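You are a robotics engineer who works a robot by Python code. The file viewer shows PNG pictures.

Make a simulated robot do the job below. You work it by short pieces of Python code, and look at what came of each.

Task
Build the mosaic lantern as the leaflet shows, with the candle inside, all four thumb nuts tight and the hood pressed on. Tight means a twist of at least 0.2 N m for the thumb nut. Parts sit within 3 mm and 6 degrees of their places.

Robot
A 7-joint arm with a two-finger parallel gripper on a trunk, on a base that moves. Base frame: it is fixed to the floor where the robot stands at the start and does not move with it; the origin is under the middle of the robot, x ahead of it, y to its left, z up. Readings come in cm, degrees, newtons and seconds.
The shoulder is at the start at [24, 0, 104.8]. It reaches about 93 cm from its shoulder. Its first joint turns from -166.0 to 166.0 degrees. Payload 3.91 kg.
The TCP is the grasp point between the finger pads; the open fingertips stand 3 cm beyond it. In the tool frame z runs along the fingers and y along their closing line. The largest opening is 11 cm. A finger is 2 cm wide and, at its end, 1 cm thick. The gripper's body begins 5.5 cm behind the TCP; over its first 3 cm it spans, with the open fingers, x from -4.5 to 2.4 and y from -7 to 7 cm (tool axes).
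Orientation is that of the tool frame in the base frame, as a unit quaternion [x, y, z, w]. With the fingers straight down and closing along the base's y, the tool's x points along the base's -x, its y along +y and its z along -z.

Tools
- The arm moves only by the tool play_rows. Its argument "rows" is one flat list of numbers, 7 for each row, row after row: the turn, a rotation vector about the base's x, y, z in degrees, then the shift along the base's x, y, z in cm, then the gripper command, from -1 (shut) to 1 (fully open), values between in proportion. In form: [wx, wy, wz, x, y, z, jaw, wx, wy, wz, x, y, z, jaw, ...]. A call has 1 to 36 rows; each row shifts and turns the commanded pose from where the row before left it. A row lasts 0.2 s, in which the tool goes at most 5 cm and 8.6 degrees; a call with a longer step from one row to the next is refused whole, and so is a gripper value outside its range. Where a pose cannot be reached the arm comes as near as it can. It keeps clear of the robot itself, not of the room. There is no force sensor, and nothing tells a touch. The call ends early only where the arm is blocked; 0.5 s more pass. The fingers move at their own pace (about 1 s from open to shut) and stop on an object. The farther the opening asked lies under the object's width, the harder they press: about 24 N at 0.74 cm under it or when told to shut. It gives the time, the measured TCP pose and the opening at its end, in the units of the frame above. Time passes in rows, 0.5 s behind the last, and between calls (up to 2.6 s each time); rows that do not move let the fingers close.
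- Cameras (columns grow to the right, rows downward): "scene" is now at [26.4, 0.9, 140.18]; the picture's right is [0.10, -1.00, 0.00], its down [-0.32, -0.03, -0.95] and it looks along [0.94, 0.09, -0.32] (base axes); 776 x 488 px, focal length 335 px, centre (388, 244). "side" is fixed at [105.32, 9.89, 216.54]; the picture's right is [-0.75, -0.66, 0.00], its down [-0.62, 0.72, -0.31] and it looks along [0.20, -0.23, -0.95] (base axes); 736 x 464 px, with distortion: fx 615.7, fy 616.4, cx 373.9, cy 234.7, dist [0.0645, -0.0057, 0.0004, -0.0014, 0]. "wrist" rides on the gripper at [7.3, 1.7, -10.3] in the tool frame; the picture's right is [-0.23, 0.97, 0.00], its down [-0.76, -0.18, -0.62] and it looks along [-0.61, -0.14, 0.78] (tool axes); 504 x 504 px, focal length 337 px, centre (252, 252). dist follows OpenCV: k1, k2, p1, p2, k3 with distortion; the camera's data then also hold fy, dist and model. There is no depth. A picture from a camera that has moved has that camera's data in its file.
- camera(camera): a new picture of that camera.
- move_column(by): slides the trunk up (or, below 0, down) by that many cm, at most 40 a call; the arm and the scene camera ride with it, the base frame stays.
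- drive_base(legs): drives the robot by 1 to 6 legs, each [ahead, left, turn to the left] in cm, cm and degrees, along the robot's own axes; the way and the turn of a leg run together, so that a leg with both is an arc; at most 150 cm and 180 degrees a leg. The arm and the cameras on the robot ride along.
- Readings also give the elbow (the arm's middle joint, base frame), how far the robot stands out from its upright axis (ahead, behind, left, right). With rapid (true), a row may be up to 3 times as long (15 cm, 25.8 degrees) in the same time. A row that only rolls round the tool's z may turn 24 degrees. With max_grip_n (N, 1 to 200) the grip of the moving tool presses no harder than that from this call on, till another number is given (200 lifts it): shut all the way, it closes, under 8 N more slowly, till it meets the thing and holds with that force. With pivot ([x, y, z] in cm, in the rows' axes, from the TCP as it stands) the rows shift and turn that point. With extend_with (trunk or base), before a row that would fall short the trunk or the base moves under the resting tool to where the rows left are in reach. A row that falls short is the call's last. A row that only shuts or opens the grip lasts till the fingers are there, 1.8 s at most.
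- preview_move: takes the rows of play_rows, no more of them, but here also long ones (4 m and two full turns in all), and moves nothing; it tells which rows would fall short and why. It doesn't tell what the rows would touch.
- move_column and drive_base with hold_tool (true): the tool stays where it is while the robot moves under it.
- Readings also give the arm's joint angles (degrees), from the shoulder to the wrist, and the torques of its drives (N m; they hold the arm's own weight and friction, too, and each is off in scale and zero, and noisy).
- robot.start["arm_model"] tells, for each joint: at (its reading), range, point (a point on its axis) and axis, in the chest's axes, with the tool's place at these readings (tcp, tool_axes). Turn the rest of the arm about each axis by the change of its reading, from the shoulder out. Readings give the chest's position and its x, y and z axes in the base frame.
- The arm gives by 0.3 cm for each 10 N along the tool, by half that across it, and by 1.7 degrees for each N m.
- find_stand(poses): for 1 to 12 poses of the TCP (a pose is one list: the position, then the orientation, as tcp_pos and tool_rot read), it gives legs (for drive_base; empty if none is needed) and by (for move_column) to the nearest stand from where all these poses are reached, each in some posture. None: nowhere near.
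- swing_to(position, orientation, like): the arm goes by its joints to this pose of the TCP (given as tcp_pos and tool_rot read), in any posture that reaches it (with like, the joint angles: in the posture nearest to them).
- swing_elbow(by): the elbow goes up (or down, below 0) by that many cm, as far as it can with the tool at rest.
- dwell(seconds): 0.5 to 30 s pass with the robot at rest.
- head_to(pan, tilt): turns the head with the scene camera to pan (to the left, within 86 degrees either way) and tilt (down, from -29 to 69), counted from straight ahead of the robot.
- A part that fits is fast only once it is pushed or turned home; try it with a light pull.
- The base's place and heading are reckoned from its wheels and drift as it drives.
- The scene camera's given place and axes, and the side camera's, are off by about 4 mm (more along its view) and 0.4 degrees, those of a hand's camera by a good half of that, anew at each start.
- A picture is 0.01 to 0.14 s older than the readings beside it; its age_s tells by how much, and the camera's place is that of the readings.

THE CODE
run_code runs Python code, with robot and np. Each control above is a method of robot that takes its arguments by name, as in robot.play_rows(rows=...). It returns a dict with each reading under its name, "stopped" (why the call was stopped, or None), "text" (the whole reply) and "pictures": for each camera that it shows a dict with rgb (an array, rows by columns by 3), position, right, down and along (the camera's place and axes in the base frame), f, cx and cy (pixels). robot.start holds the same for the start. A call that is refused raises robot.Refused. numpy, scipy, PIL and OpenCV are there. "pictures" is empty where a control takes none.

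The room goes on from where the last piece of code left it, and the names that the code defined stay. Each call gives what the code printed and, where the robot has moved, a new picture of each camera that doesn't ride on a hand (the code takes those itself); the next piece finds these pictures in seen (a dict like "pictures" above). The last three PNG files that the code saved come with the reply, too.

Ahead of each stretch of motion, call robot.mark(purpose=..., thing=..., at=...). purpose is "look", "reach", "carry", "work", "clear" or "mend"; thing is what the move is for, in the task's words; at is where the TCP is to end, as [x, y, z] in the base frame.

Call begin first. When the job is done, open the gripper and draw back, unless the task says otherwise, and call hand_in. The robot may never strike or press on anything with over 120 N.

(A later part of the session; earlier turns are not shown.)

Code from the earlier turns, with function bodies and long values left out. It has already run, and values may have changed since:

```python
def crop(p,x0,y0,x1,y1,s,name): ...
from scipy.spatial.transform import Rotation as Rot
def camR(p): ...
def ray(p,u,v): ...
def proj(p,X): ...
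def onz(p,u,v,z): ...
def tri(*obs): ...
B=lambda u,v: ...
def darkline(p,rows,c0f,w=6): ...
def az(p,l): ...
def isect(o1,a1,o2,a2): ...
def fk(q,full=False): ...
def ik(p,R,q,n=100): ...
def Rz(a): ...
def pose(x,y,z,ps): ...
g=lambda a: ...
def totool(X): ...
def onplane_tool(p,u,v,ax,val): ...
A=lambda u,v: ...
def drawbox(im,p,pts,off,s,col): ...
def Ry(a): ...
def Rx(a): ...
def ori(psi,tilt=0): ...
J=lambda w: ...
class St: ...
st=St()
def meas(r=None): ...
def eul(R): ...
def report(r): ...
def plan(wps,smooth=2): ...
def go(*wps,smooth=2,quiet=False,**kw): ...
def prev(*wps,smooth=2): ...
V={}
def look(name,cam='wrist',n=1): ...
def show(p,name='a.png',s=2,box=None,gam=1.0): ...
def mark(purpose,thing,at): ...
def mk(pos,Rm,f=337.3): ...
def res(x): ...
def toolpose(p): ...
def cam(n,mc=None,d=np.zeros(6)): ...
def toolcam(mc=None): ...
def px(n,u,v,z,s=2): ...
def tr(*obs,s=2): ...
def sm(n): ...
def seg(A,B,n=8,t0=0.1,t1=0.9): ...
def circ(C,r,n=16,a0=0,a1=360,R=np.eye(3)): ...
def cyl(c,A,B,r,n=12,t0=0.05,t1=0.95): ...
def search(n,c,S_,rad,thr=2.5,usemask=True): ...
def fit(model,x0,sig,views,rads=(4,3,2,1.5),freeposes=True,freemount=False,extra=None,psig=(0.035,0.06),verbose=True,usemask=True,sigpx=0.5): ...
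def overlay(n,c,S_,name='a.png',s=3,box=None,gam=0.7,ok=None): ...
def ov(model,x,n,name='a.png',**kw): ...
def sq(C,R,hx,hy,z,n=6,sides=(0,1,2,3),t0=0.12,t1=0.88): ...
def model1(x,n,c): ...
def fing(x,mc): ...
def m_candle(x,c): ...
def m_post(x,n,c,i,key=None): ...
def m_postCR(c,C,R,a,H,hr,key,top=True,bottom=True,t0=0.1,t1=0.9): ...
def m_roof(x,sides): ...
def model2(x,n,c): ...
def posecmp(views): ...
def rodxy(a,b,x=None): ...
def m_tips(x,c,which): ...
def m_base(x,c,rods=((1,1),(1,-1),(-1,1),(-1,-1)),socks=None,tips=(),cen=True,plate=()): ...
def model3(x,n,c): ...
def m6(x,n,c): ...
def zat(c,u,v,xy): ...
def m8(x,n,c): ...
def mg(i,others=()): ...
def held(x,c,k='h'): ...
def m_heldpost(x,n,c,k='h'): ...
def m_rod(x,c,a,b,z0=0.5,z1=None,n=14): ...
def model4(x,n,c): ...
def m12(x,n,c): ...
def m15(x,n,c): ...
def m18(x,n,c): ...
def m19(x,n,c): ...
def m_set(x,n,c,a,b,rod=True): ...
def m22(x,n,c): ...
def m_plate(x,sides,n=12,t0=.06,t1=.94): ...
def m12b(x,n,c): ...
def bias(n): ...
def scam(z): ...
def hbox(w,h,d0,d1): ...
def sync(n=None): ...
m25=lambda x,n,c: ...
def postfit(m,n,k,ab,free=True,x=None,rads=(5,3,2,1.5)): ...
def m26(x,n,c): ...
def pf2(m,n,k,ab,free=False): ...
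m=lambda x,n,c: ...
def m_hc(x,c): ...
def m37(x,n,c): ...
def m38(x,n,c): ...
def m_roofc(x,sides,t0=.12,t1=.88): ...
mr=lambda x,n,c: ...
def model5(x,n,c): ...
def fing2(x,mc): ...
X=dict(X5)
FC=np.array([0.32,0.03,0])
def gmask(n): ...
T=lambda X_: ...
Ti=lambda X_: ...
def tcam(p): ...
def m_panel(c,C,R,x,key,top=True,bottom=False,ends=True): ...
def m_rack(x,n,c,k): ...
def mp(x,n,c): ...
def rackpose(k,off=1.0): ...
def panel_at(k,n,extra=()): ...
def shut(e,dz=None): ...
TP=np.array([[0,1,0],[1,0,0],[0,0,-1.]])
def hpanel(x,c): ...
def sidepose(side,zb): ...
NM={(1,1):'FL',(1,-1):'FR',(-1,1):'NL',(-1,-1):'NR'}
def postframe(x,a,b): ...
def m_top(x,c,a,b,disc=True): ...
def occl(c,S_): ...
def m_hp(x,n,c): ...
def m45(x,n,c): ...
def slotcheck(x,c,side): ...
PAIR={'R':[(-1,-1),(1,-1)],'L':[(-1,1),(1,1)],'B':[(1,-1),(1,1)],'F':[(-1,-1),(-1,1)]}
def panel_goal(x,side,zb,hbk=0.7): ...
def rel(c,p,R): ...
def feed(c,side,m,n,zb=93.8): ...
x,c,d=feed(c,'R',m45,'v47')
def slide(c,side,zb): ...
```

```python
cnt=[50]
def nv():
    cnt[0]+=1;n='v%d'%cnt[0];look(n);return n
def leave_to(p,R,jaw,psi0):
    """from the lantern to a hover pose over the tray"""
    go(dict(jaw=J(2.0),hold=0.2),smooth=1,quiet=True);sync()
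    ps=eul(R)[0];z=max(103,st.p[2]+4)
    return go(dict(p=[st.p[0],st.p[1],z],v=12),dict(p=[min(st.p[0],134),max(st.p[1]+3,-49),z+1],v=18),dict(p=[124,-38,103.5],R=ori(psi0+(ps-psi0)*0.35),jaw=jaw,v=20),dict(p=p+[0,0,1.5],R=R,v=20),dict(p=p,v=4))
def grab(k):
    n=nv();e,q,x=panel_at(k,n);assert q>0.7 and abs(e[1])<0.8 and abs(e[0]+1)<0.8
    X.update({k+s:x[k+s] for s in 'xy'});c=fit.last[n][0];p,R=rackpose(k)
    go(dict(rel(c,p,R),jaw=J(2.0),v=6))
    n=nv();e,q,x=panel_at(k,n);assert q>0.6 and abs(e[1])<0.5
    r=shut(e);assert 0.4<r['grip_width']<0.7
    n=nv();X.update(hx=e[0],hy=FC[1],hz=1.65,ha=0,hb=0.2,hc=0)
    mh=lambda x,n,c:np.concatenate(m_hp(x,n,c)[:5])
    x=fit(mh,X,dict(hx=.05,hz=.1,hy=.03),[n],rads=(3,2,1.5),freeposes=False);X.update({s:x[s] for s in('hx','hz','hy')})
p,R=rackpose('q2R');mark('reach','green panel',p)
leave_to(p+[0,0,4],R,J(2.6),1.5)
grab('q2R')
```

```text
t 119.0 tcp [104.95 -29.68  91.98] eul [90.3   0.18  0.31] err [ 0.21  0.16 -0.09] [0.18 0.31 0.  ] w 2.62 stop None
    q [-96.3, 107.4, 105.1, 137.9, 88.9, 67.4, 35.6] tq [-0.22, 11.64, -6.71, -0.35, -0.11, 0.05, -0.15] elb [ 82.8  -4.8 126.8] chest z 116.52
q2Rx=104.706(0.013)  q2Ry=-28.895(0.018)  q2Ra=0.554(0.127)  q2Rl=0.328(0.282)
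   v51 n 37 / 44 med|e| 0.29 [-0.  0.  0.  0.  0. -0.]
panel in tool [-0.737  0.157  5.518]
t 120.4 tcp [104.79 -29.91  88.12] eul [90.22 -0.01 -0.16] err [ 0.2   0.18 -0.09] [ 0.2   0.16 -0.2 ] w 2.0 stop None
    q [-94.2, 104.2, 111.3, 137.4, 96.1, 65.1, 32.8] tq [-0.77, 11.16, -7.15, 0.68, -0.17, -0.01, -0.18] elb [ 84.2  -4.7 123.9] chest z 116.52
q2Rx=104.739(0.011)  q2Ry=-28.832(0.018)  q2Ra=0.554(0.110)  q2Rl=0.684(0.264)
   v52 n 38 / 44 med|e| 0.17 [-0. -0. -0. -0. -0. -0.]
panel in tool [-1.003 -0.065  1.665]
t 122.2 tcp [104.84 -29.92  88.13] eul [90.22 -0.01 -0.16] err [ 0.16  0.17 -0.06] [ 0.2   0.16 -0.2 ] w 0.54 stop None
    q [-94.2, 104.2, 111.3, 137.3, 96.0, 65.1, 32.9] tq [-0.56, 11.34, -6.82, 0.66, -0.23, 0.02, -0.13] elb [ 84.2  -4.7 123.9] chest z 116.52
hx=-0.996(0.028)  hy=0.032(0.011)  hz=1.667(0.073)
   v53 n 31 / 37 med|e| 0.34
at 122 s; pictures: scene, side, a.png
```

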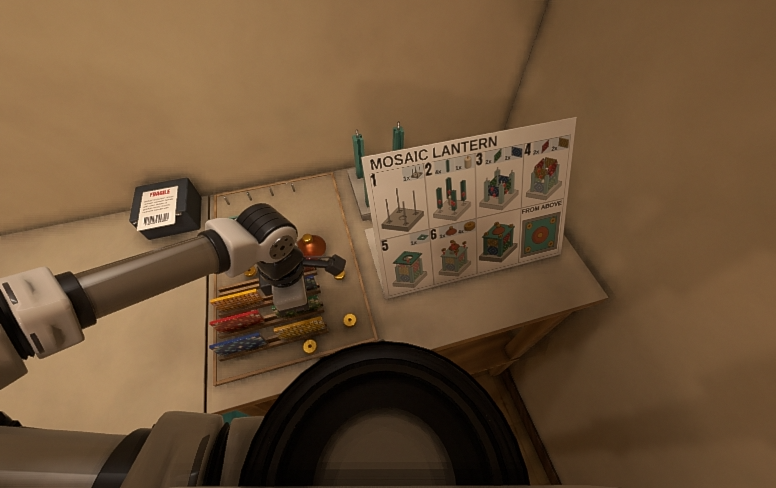

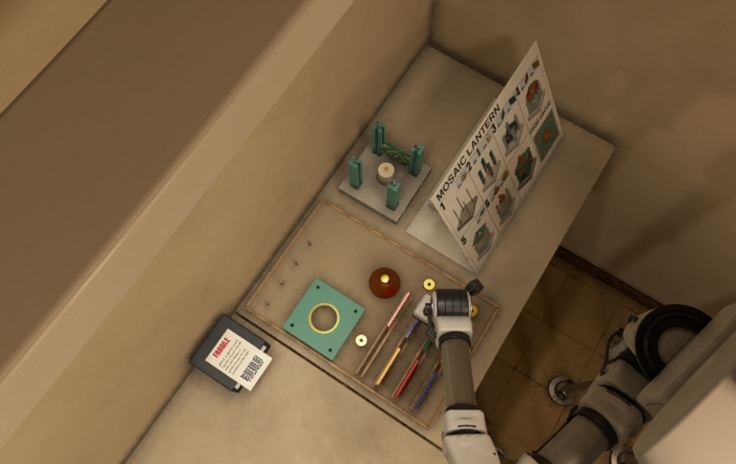

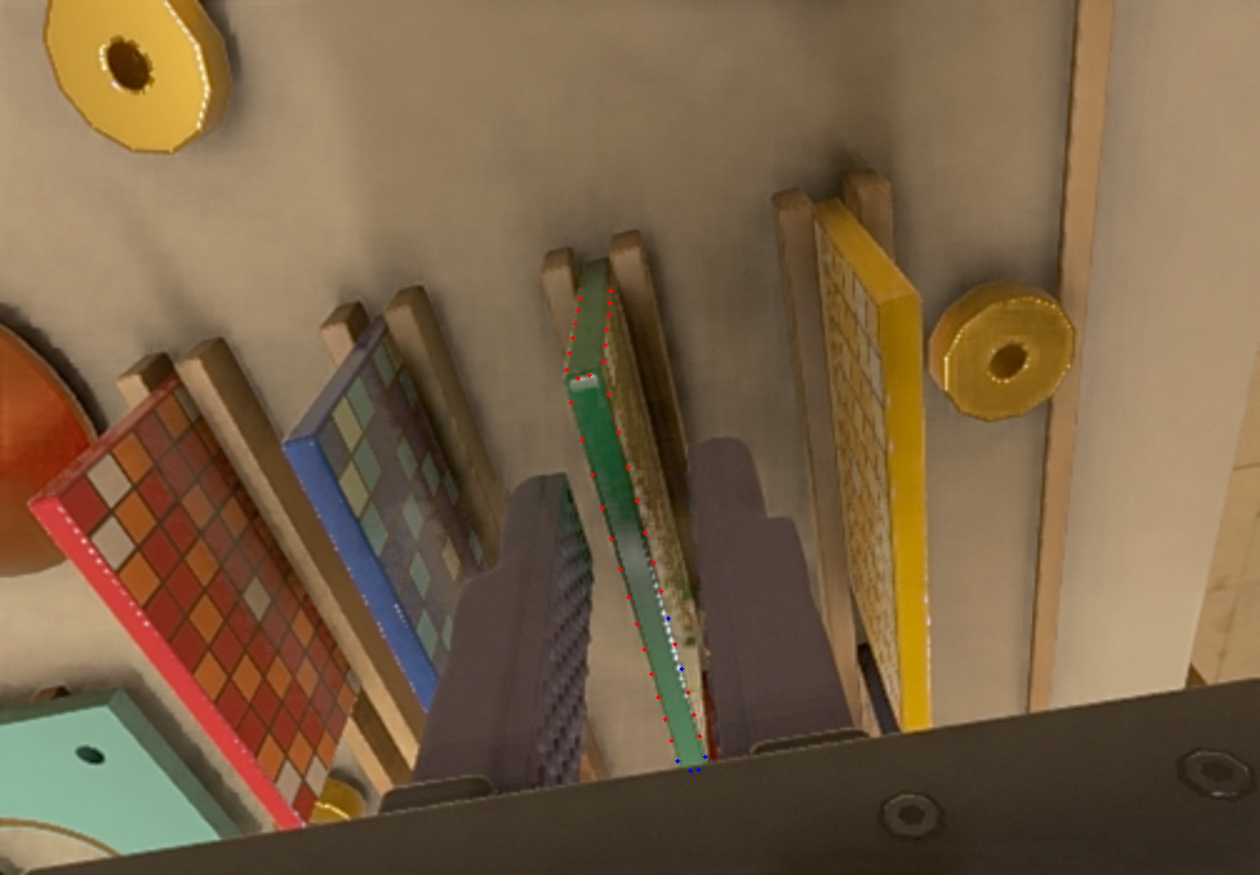

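```python
SEEN={'R':[(-1,-1),(-1,1),(1,1)],'L':[(-1,1),(-1,-1),(1,-1)],'B':[(1,-1),(-1,-1),(-1,1)],'F':[(-1,-1),(1,-1),(1,1)]}
def mside(side,bottom=True):
    def m(x,n,c):
        o=m_hp(x,n,c)
        if not bottom:o=o[:5]+o[6:]
        for ab in SEEN[side]:o+=m_top(x,c,*ab)
        return np.concatenate(o)
    return m
def carry(side,thing,zs):
    sync();p,R=panel_goal(X,side,97.7);ps=eul(R)[0];mark('carry',thing,panel_goal(X,side,zs)[0])
    s=st.p.copy();mid=np.array([min(127,p[0]-1),-35,106.2])
    pre=np.array([min(p[0],137),max(p[1]+5,-49) if side!='L' else -44,106.2])
    go(dict(p=s+[0,0,3],v=8),dict(p=s+[0.6,0,8.5],v=16),dict(p=mid,R=ori(90+(ps-90)*0.7),v=20,w=42),dict(p=pre,R=R,v=20),dict(p=p+[-0.3 if side=='B' else 0,0.6,0.3],v=14),dict(p=p,v=2.5))
def lineup(side):
    m=mside(side);n=nv()
    sg=dict(bx=.1,by=.1,byaw=.3,hx=.05,hy=.02,hz=.05,ha=.2,hb=.5,hc=.15)
    for ab in SEEN[side]: k=NM[ab];sg.update({k+'x':.03,k+'y':.03,k+'a':0.7})
    x=fit(m,X,sg,[n],rads=(7,5,3,2,1.5),psig=(0.04,0.04));c=fit.last[n][0];q=fit.last[n][1][2].mean()
    ov(m,x,n,'a.png',s=3,box=(60,0,504,300));d,dyaw,Rp=slotcheck(x,c,side)
    assert q>0.6 and np.abs(d[:2]).max()<1.0
    X.update(x)
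    go(dict(rel(c,*panel_goal(X,side,95.0)),v=3))
    n=nv();x=fit(m,X,dict(hx=.02,hb=.1,ha=.1),[n],rads=(6,4,2,1.5),psig=(0.1,0.05));c=fit.last[n][0]
    d,dyaw,Rp=slotcheck(x,c,side);ov(m,x,n,'b.png',s=7,box=(190,40,330,180));X.update(x)
    return c,d
carry('L','green panel',82.5)
c,d=lineup('L')
```

```text
t 126.3 tcp [132.31 -49.57 105.28] eul [ 0.79  0.2  -0.36] err [-0.01 -0.28 -0.09] [-0.36 -0.07  0.01] w 0.54 stop None
    q [-44.8, 102.3, 90.8, 79.2, 77.7, 91.2, 129.6] tq [-1.24, 18.58, -9.18, -0.85, -0.11, 0.08, -0.19] elb [106.3 -24.3 124.2] chest z 116.59
bx=133.395(0.038)  by=-54.158(0.039)  byaw=1.227(0.084)  hx=-1.033(0.017)  hy=0.025(0.010)  hz=1.648(0.045)  ha=0.176(0.105)  hb=0.510(0.153)  hc=-0.022(0.128)  FRx=0.013(0.017)  FRy=-0.014(0.017)  FRa=0.009(0.535)  NLx=-0.029(0.012)  NLy=0.046(0.013)  NLa=0.120(0.418)  NRx=0.024(0.013)  NRy=-0.037(0.013)  NRa=0.266(0.410)
   v54 n 163 / 176 med|e| 0.17 [ 0.012 -0.01   0.003 -0.005  0.007  0.003]
corner errs [-0.127  0.408 -3.116] [-0.147  0.366 -3.067] dyaw -0.28 panel up [0.32 0.49]
t 127.9 tcp [132.1  -49.07 102.81] eul [0.68 0.24 0.1 ] err [-0.06 -0.11  0.13] [-0.34  0.07  0.17] w 0.54 stop None
    q [-45.8, 100.6, 92.5, 81.3, 79.5, 89.2, 128.8] tq [-0.31, 17.78, -9.22, -1.05, -0.07, -0.01, -0.14] elb [106.4 -23.6 123.1] chest z 116.66
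hx=-1.042(0.007)  ha=0.158(0.068)  hb=0.480(0.082)
   v55 n 160 / 176 med|e| 0.15 [-0.065  0.022 -0.02  -0.006 -0.005  0.023]
corner errs [ 0.155 -0.162 -0.436] [ 0.135 -0.204 -0.406] dyaw -0.28 panel up [ 0.2  -0.01]
at 128 s; pictures: scene, side, a.png, b.png
```

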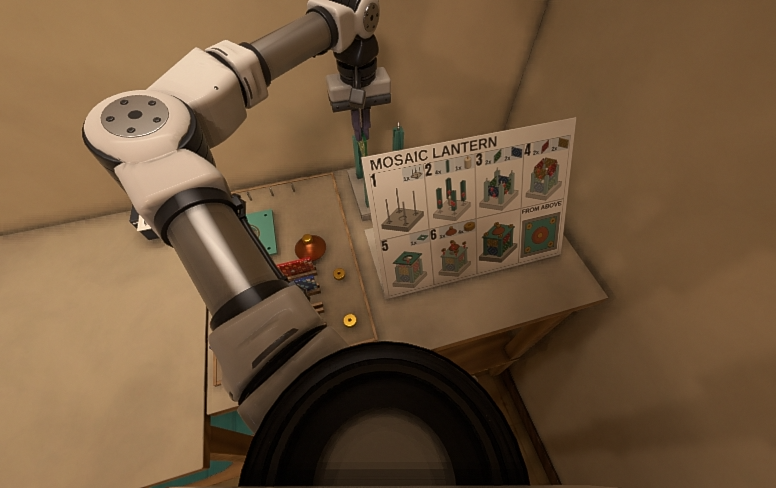

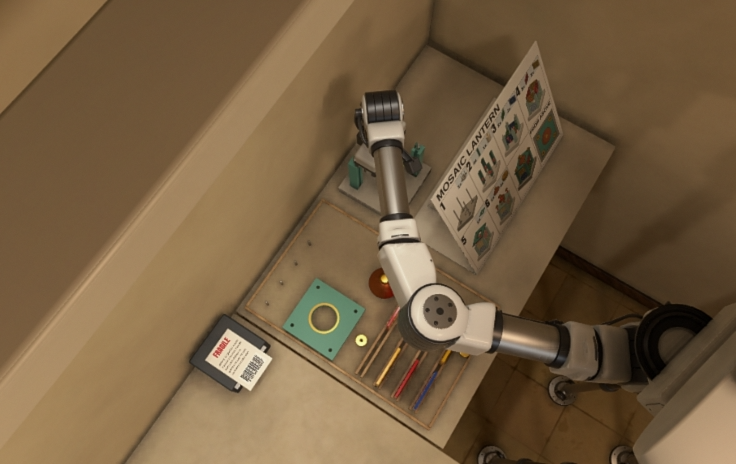

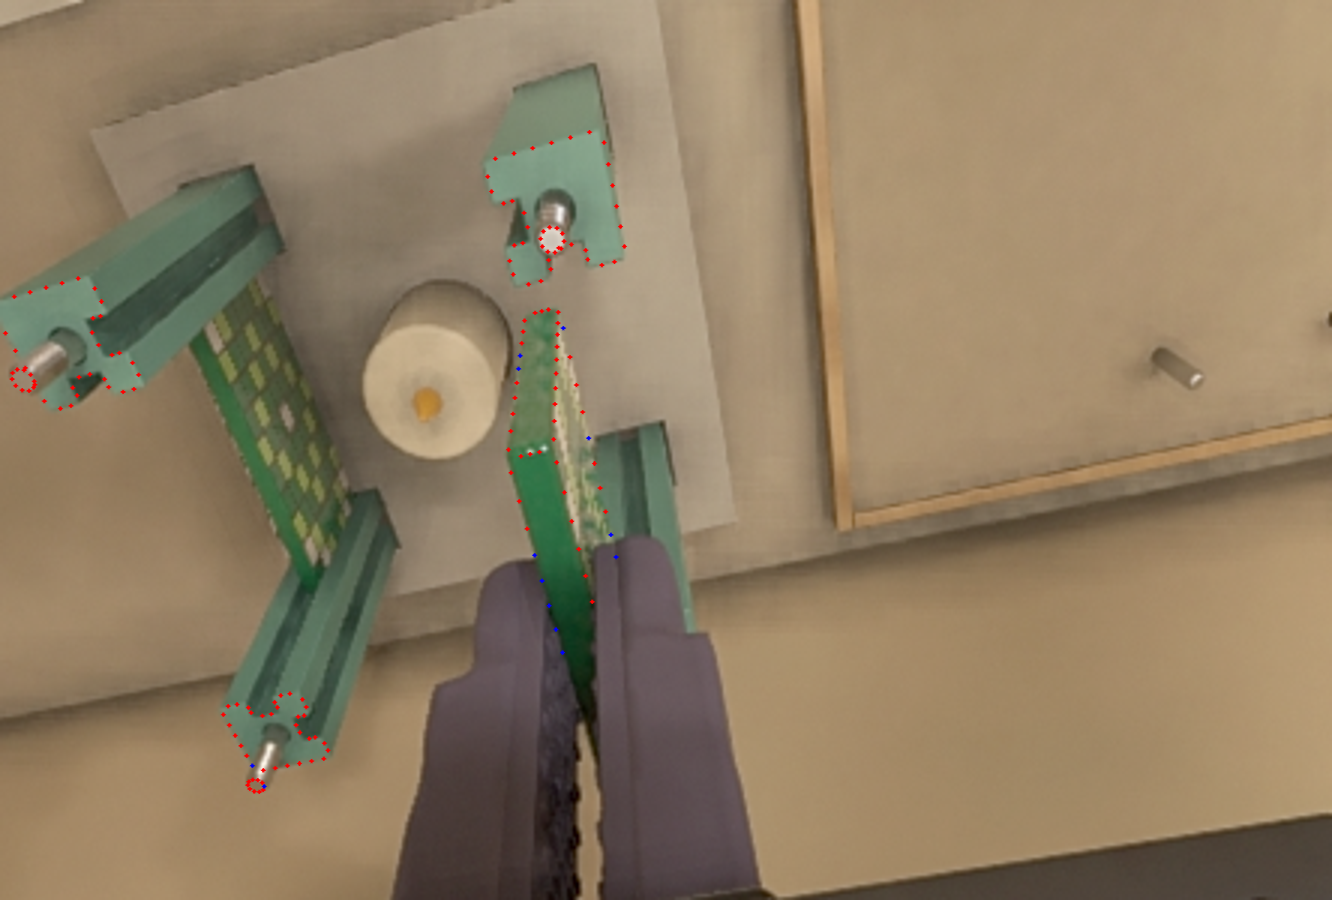

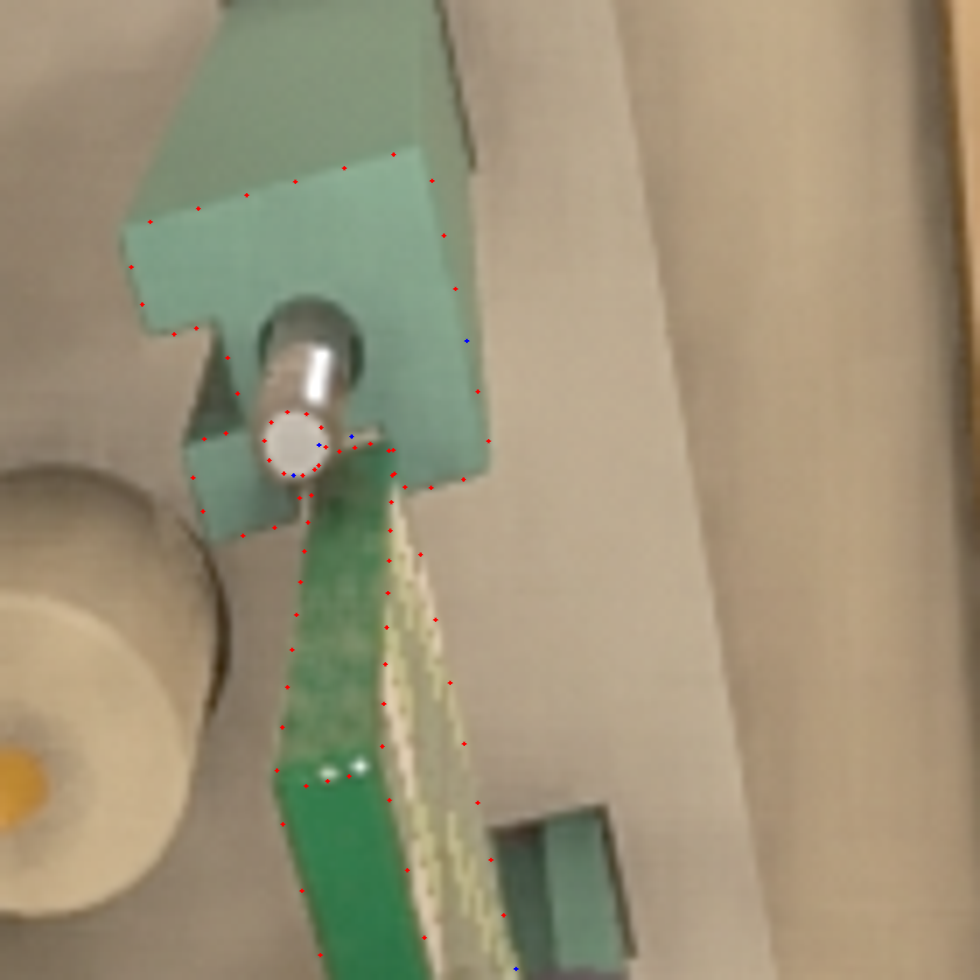

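```python
def trim(c,d,side):
    m=mside(side)
    for i in range(3):
        if np.abs(d[:2]).max()<0.075:break
        go(dict(rel(c,*panel_goal(X,side,94.9)),hold=0.3),smooth=1)
        n=nv();x=fit(m,X,{},[n],rads=(6,4,2,1.5),psig=(0.1,0.05));c=fit.last[n][0]
        d,dyaw,Rp=slotcheck(x,c,side);ov(m,x,n,'b.png',s=7,box=(190,40,330,180))
    assert np.abs(d[:2]).max()<0.09
    return c,d
def feed(c,side,zb=93.8):
    m=mside(side,False);w2=rel(c,*panel_goal(X,side,zb));w2['R']=st.R;w2['p'][:2]=st.p[:2]+0.8*(w2['p'][:2]-st.p[:2])
    go(dict(p=np.r_[w2['p'][:2],st.p[2]-0.1],hold=0.2),dict(w2,v=2),smooth=1)
    n=nv();x=fit(m,X,dict(hx=.05,hb=.5,ha=.2,hz=.1),[n],rads=(6,4,2,1.5),psig=(0.1,0.05));c=fit.last[n][0]
    d,dyaw,Rp=slotcheck(x,c,side);ov(m,x,n,'c.png',s=7,box=(190,40,330,180))
    assert d[2]>0.55 and abs(x['hz']-X['hz'])<0.15 and abs(x['hb']-X['hb'])<1.0
    return c
c,d=trim(c,d,'L');c=feed(c,'L');slide(c,'L',82.5);show(V[nv()],'a.png',2.5,(0,0,504,350),0.7)
```

```text
t 128.5 tcp [132.29 -49.11 102.69] eul [0.34 0.24 0.1 ] err [-0.    0.02  0.13] [-0.28  0.13  0.1 ] w 0.54 stop None
    q [-45.5, 100.5, 92.5, 81.0, 79.5, 89.2, 129.4] tq [-0.79, 18.14, -9.09, -1.33, -0.14, 0.18, -0.17] elb [106.6 -23.7 123.1] chest z 116.65

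   v56 n 160 / 176 med|e| 0.15 [-0.091 -0.073 -0.018 -0.005  0.007 -0.016]
corner errs [ 0.058 -0.052 -0.36 ] [ 0.038 -0.02  -0.323] dyaw 0.21 panel up [ 0.25 -0.04]
t 129.7 tcp [132.23 -49.29 101.47] eul [0.45 0.25 0.21] err [-0.09 -0.14  0.05] [-0.17  0.12  0.22] w 0.54 stop None
    q [-45.2, 99.7, 93.3, 80.9, 80.3, 88.4, 129.2] tq [-0.81, 17.73, -9.33, -0.33, -0.23, -0.17, -0.17] elb [106.2 -24.  122.6] chest z 116.66
hx=-1.043(0.015)  hz=1.650(0.046)  ha=0.142(0.107)  hb=0.365(0.340)
   v57 n 159 / 173 med|e| 0.16 [-0.009 -0.031 -0.028 -0.002 -0.006 -0.022]
corner errs [-0.072  0.032  0.779] [-0.092  0.047  0.8  ] dyaw 0.10 panel up [ 0.14 -0.14]
t 132.1 tcp [132.36 -49.2   90.17] eul [0.34 0.24 0.1 ] err [ 0.1  -0.09  0.11] [-0.18  0.19  0.04] w 0.54 stop None
    q [-44.6, 91.4, 100.4, 80.9, 87.2, 80.1, 128.6] tq [-0.47, 16.54, -7.81, 0.78, -0.1, -0.02, -0.23] elb [107.1 -24.1 116.9] chest z 116.67
at 132 s; pictures: scene, side, b.png, c.png, a.png
```

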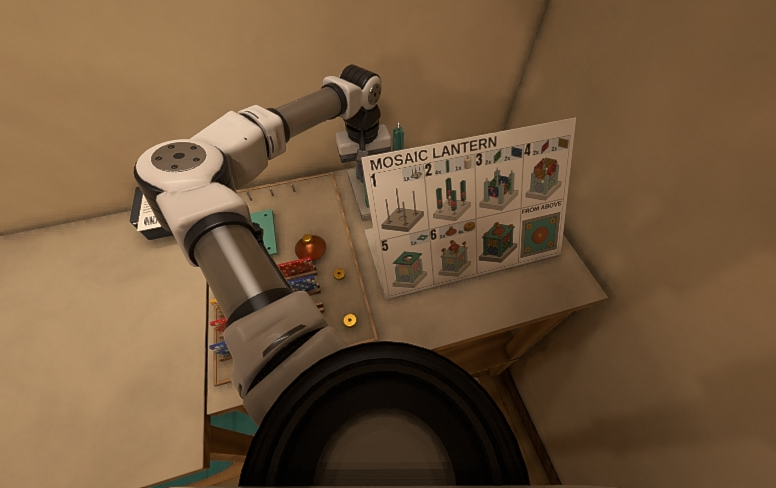

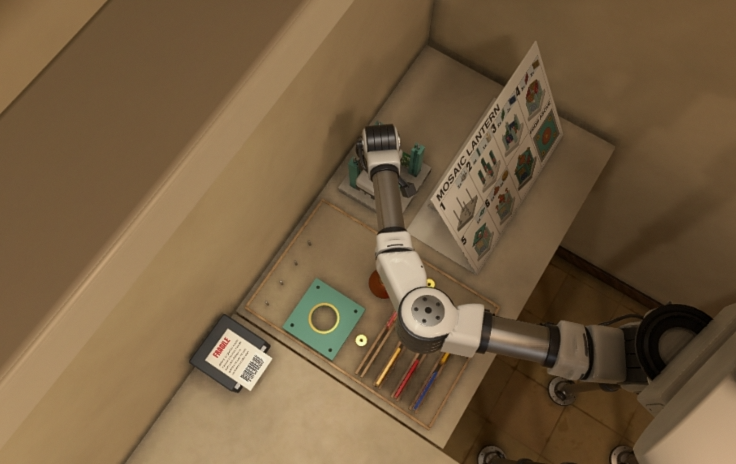

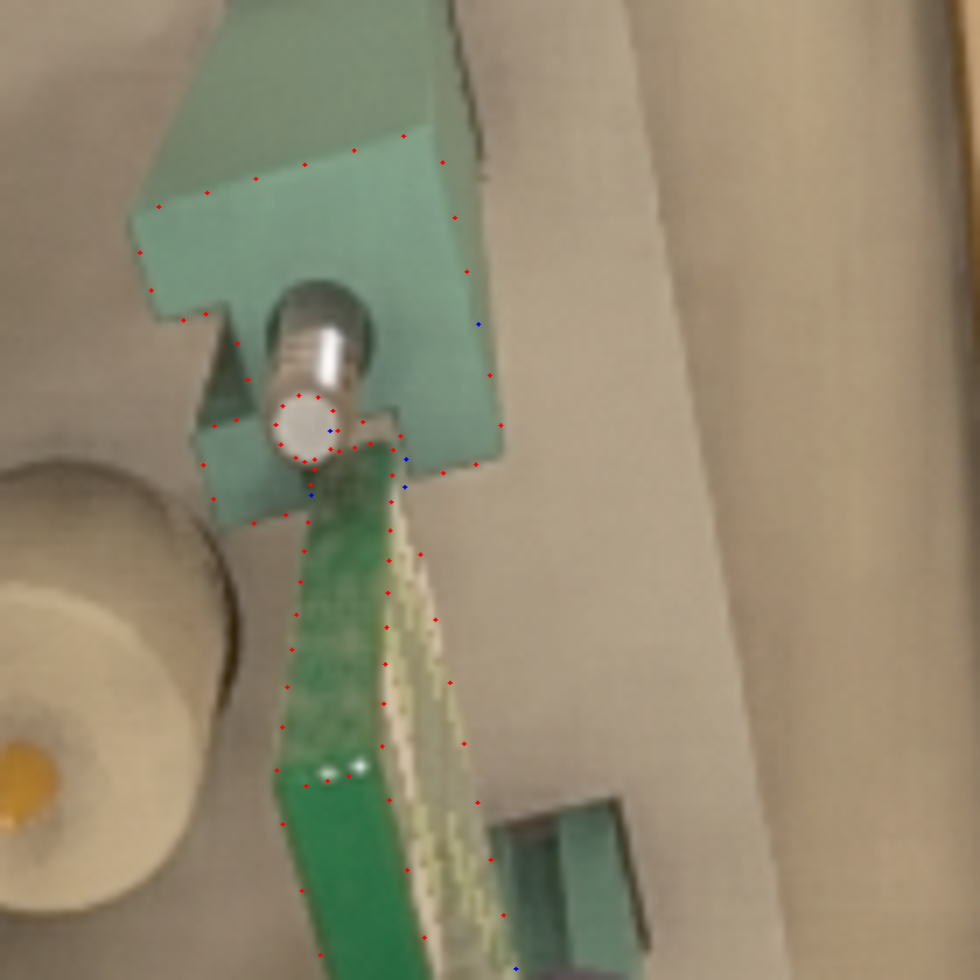

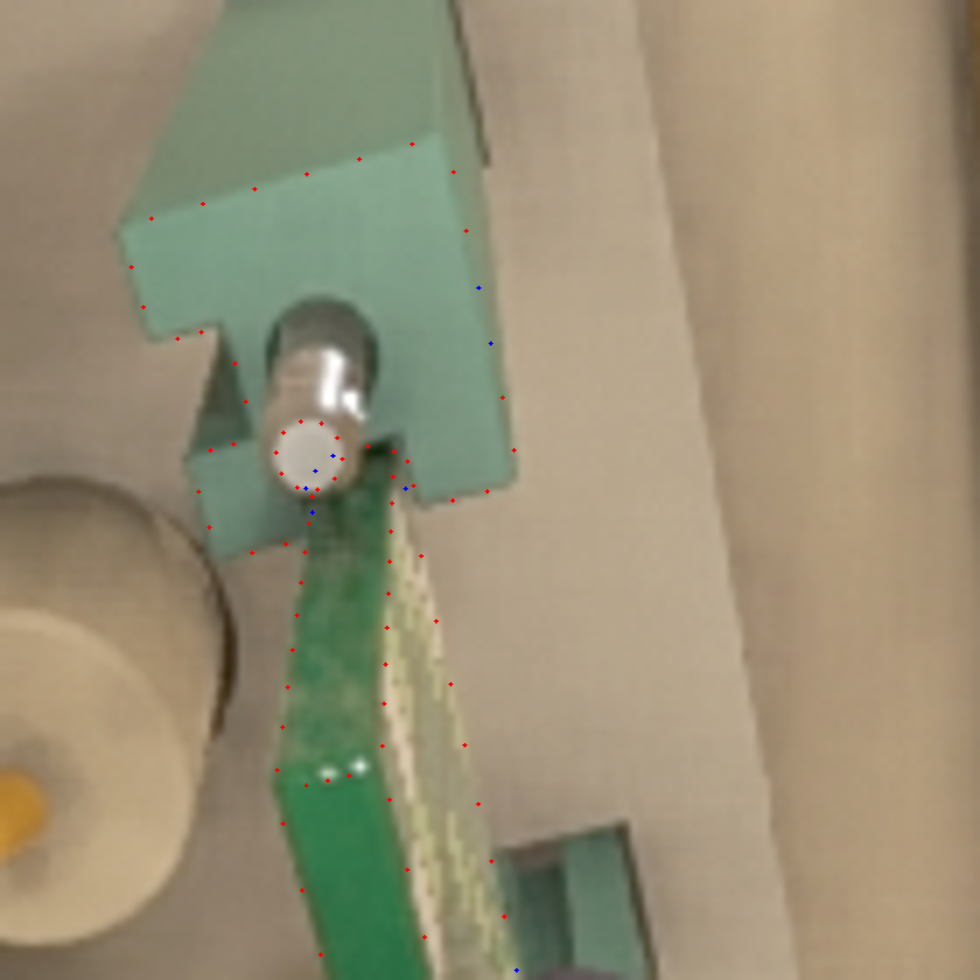

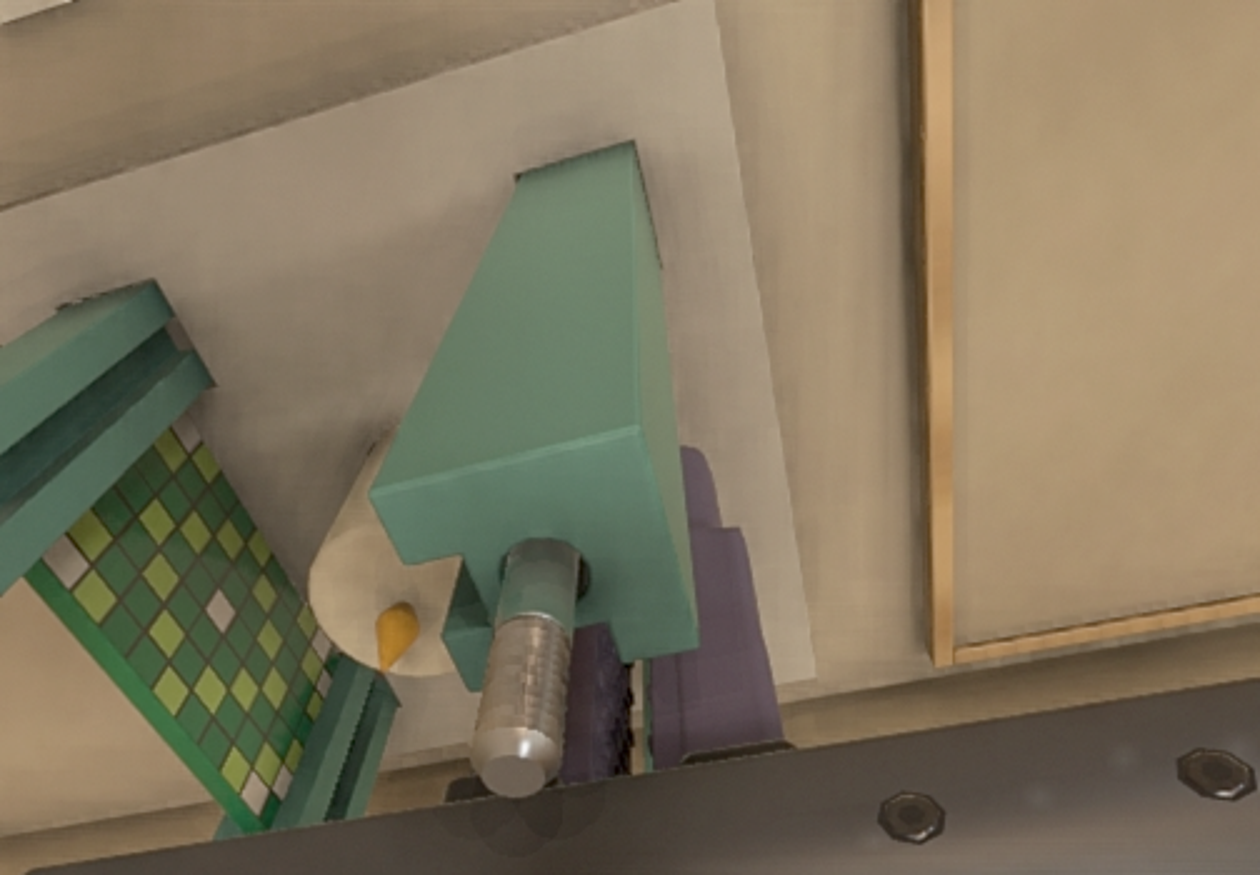

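```python
def carry(side,thing,zs):
    sync();p,R=panel_goal(X,side,97.9);ps=eul(R)[0];mark('carry',thing,panel_goal(X,side,zs)[0])
    s=st.p.copy();mid=np.array([min(127,p[0]-1),-35,106.3])
    pre=np.array([min(p[0],136.5),max(p[1]+5,-49) if side!='L' else -44,106.3])
    go(dict(p=s+[0,0,3],v=8),dict(p=s+[0.6,0,8.5],v=16),dict(p=mid,R=ori(90+(ps-90)*0.7),v=20,w=42),dict(p=pre,R=R,v=18),dict(p=p+[-0.3 if side=='B' else 0,0.5,0.3],v=11),dict(p=p+[0,0,0.1],v=2),dict(p=p-[0,0,0.3],v=1))
p,R=rackpose('q3R');mark('reach','blue panel',p)
leave_to(p+[0,0,4],R,J(2.6),1.0)
grab('q3R')
carry('B','blue panel',82.5)
c,d=lineup('B')
```

```text
t 137.5 tcp [109.18 -29.88  92.17] eul [90.46  0.15 -0.17] err [-0.04 -0.1   0.1 ] [ 0.15 -0.17  0.16] w 2.62 stop None
    q [-92.2, 102.6, 103.1, 130.8, 88.9, 72.0, 37.4] tq [-0.4, 12.06, -7.76, 0.14, -0.11, 0.03, -0.25] elb [ 85.4  -5.  124. ] chest z 116.66
q3Rx=109.241(0.013)  q3Ry=-28.769(0.017)  q3Ra=0.433(0.137)  q3Rl=0.117(0.277)
   v59 n 44 / 44 med|e| 0.41 [-0. -0.  0.  0.  0. -0.]
panel in tool [-0.783 -0.135  5.617]
t 139.7 tcp [109.51 -29.88  88.2 ] eul [90.38 -0.24  0.1 ] err [0.1  0.09 0.09] [-0.02 -0.01  0.13] w 2.06 stop None
    q [-90.3, 99.4, 108.6, 129.0, 94.2, 69.6, 36.6] tq [-0.42, 12.72, -8.26, 0.91, -0.18, 0.11, -0.19] elb [ 86.4  -5.2 121.1] chest z 116.66
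q3Rx=109.228(0.011)  q3Ry=-28.584(0.017)  q3Ra=0.496(0.113)  q3Rl=0.116(0.241)
   v60 n 39 / 44 med|e| 0.21 [ 0.    -0.     0.001  0.     0.    -0.   ]
panel in tool [-0.865  0.141  1.664]
t 141.1 tcp [109.26 -29.76  88.18] eul [90.38 -0.24  0.1 ] err [-0.03  0.22  0.08] [-0.02 -0.01  0.13] w 0.53 stop None
    q [-90.5, 99.5, 108.6, 129.2, 94.2, 69.6, 36.6] tq [-0.94, 12.49, -7.77, 1.02, -0.13, 0.11, -0.15] elb [ 86.3  -4.7 121.6] chest z 116.66
hx=-0.847(0.027)  hy=0.020(0.010)  hz=1.698(0.073)
   v61 n 33 / 37 med|e| 0.32 
t 145.7 tcp [138.34 -55.1  105.21] eul [91.27 -0.    0.  ] err [-0.08 -0.17 -0.09] [-0.14 -0.   -0.37] w 0.53 stop None
    q [-28.4, 103.4, 98.8, 55.6, 74.0, 90.5, 47.4] tq [-1.05, 20.99, -7.24, -1.71, -0.18, 0.06, -0.17] elb [109.2 -33.9 124.4] chest z 116.66
bx=133.356(0.038)  by=-54.075(0.038)  byaw=1.235(0.073)  hx=-0.806(0.018)  hy=0.014(0.010)  hz=1.721(0.045)  ha=-0.079(0.101)  hb=-0.543(0.164)  hc=-0.020(0.125)  FRx=0.013(0.013)  FRy=-0.029(0.011)  FRa=0.197(0.429)  NLx=-0.041(0.014)  NLy=0.029(0.015)  NLa=0.284(0.467)  NRx=0.010(0.010)  NRy=-0.044(0.011)  NRa=0.199(0.403)
   v62 n 157 / 176 med|e| 0.14 [ 0.006 -0.013  0.038 -0.002  0.001  0.001]
corner errs [ 0.196 -0.01  -2.741] [ 0.145 -0.049 -2.83 ] dyaw 0.35 panel up [ 0.22 -0.59]
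t 146.9 tcp [138.4  -54.93 102.95] eul [91.84 -0.01 -0.16] err [-0.17 -0.02  0.02] [ 0.28  0.03 -0.15] w 0.53 stop None
    q [-28.8, 101.8, 99.6, 56.5, 74.9, 88.6, 46.5] tq [-1.39, 20.17, -7.13, -1.22, -0.1, 0.04, -0.18] elb [109.5 -33.6 123.6] chest z 116.66
hx=-0.802(0.008)  ha=-0.093(0.063)  hb=-0.571(0.083)
   v63 n 163 / 176 med|e| 0.17 [-0.072  0.073 -0.048  0.018  0.009 -0.031]
corner errs [ 0.076 -0.102 -0.522] [ 0.104 -0.139 -0.603] dyaw -0.18 panel up [ 0.05 -0.55]
at 147 s; pictures: scene, side, a.png, b.png
```

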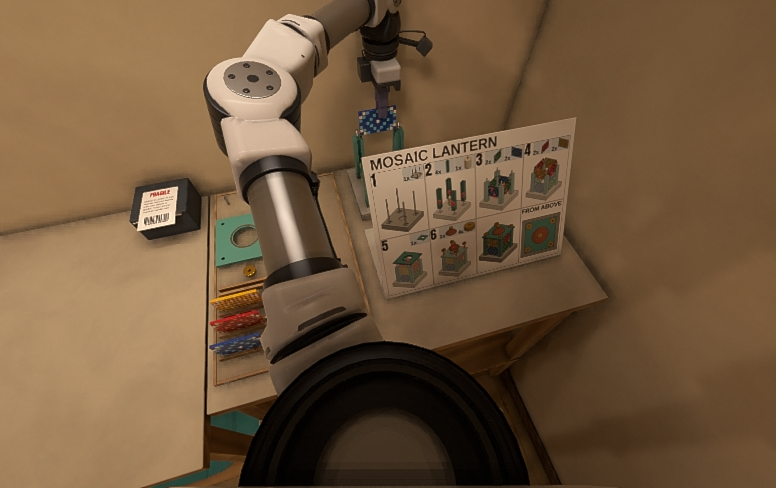

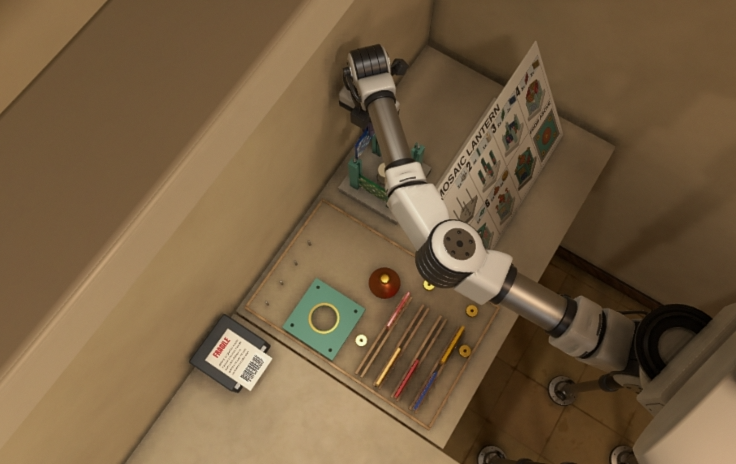

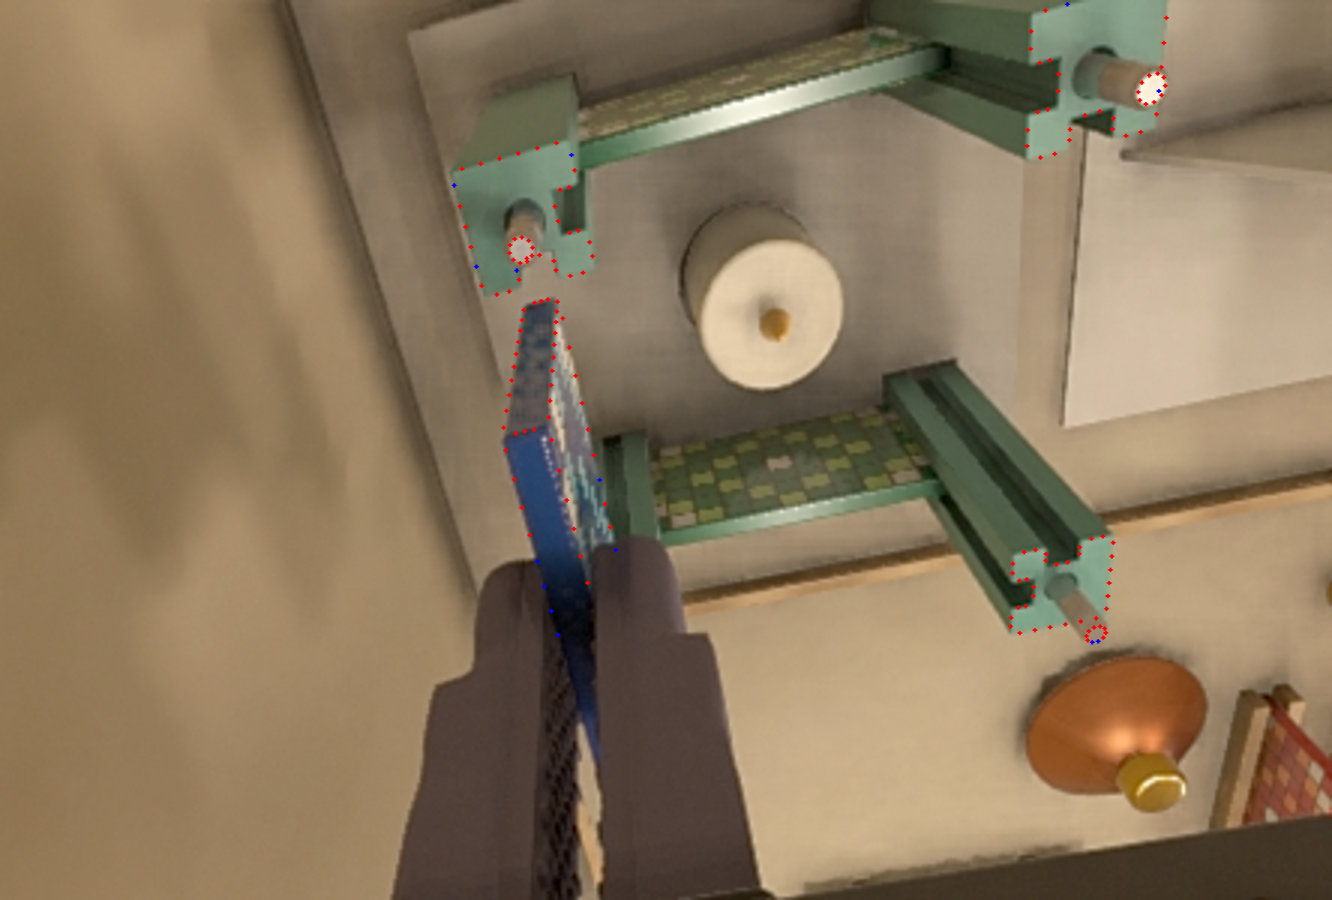

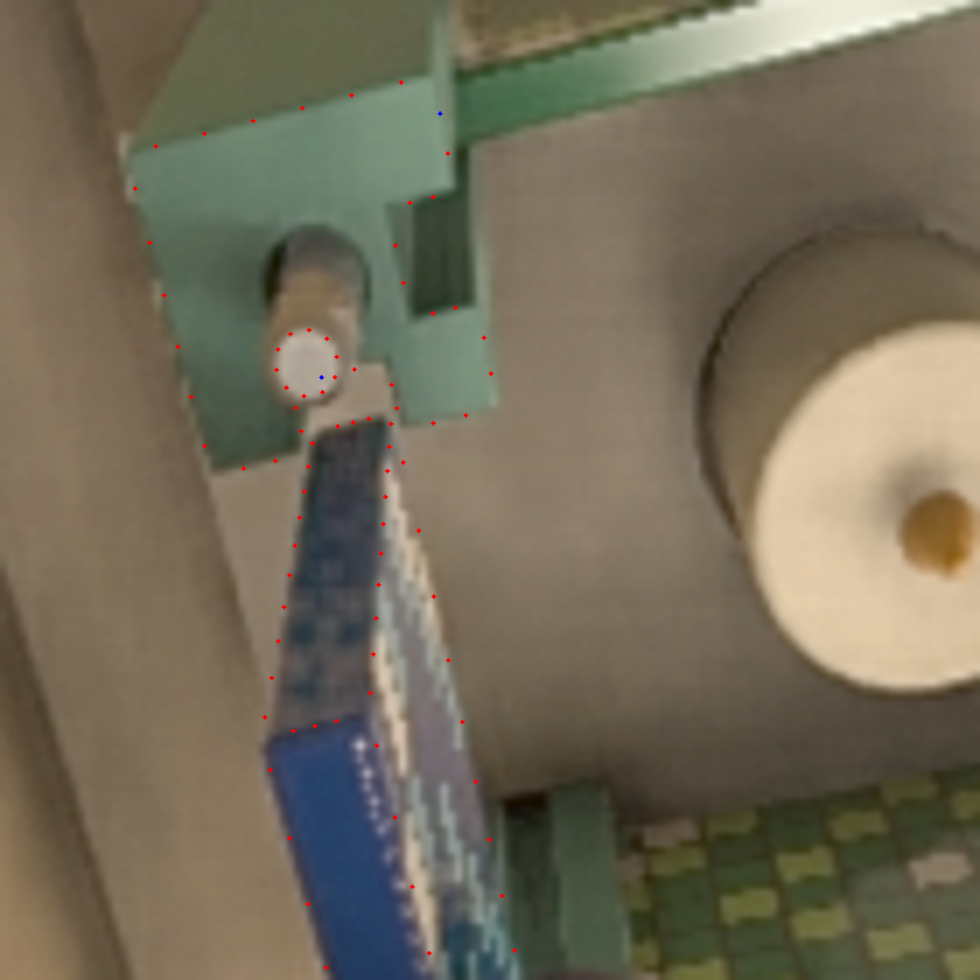

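```python
X['hb']=-0.45
c,d=trim(c,d,'B');c=feed(c,'B');slide(c,'B',82.5);show(V[nv()],'a.png',2.5,(0,0,504,350),0.7)
```

```text
t 147.5 tcp [138.67 -55.02 102.77] eul [91.84 -0.6  -0.36] err [ 0.02 -0.04  0.1 ] [-0.01 -0.17  0.03] w 0.53 stop None
    q [-29.1, 101.5, 99.5, 56.7, 75.0, 87.8, 46.5] tq [0.13, 21.07, -7.68, -1.87, -0.19, -0.04, -0.07] elb [109.2 -33.4 123.2] chest z 116.65

   v64 n 165 / 176 med|e| 0.18 [-0.033 -0.043 -0.163  0.017 -0.003 -0.016]
corner errs [-0.115  0.076 -0.329] [-0.084  0.039 -0.297] dyaw -0.20 panel up [-0.23  0.21]
t 148.2 tcp [138.59 -54.99 102.62] eul [91.36 -0.25 -0.06] err [ 0.01 -0.02 -0.04] [-0.01 -0.13 -0.26] w 0.53 stop None
    q [-28.7, 101.4, 99.6, 56.2, 75.0, 88.3, 47.2] tq [-0.21, 21.96, -7.98, -1.37, -0.15, 0.15, -0.22] elb [109.4 -33.9 123.2] chest z 116.65

   v65 n 161 / 176 med|e| 0.17 [-0.046 -0.042  0.092 -0.021  0.003 -0.014]
corner errs [ 0.015  0.048 -0.118] [-0.036  0.009 -0.137] dyaw 0.35 panel up [ 0.23 -0.12]
t 149.4 tcp [138.55 -54.91 101.69] eul [91.36 -0.09 -0.07] err [-0.01  0.03 -0.04] [ 0.15 -0.14 -0.26] w 0.53 stop None
    q [-29.0, 100.8, 100.0, 56.9, 75.5, 87.5, 46.9] tq [0.05, 20.67, -7.28, -2.16, -0.12, 0.21, -0.12] elb [109.4 -33.7 123. ] chest z 116.65
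hx=-0.796(0.016)  hz=1.702(0.047)  ha=-0.103(0.090)  hb=-0.685(0.309)
   v66 n 156 / 173 med|e| 0.17 [-0.074 -0.118 -0.074 -0.014 -0.006  0.019]
corner errs [ 0.065 -0.087  0.839] [ 0.015 -0.125  0.748] dyaw 0.34 panel up [ 0.21 -0.6 ]
t 152.0 tcp [138.72 -55.08  90.27] eul [91.27 -0.16  0.01] err [ 0.14 -0.1  -0.13] [ 0.22  0.04 -0.56] w 0.53 stop None
    q [-28.0, 92.0, 104.4, 56.0, 80.1, 79.2, 46.7] tq [-0.97, 21.84, -7.41, -1.14, -0.01, -0.15, -0.18] elb [109.8 -33.9 117.3] chest z 116.65
at 152 s; pictures: scene, side, b.png, c.png, a.png
```

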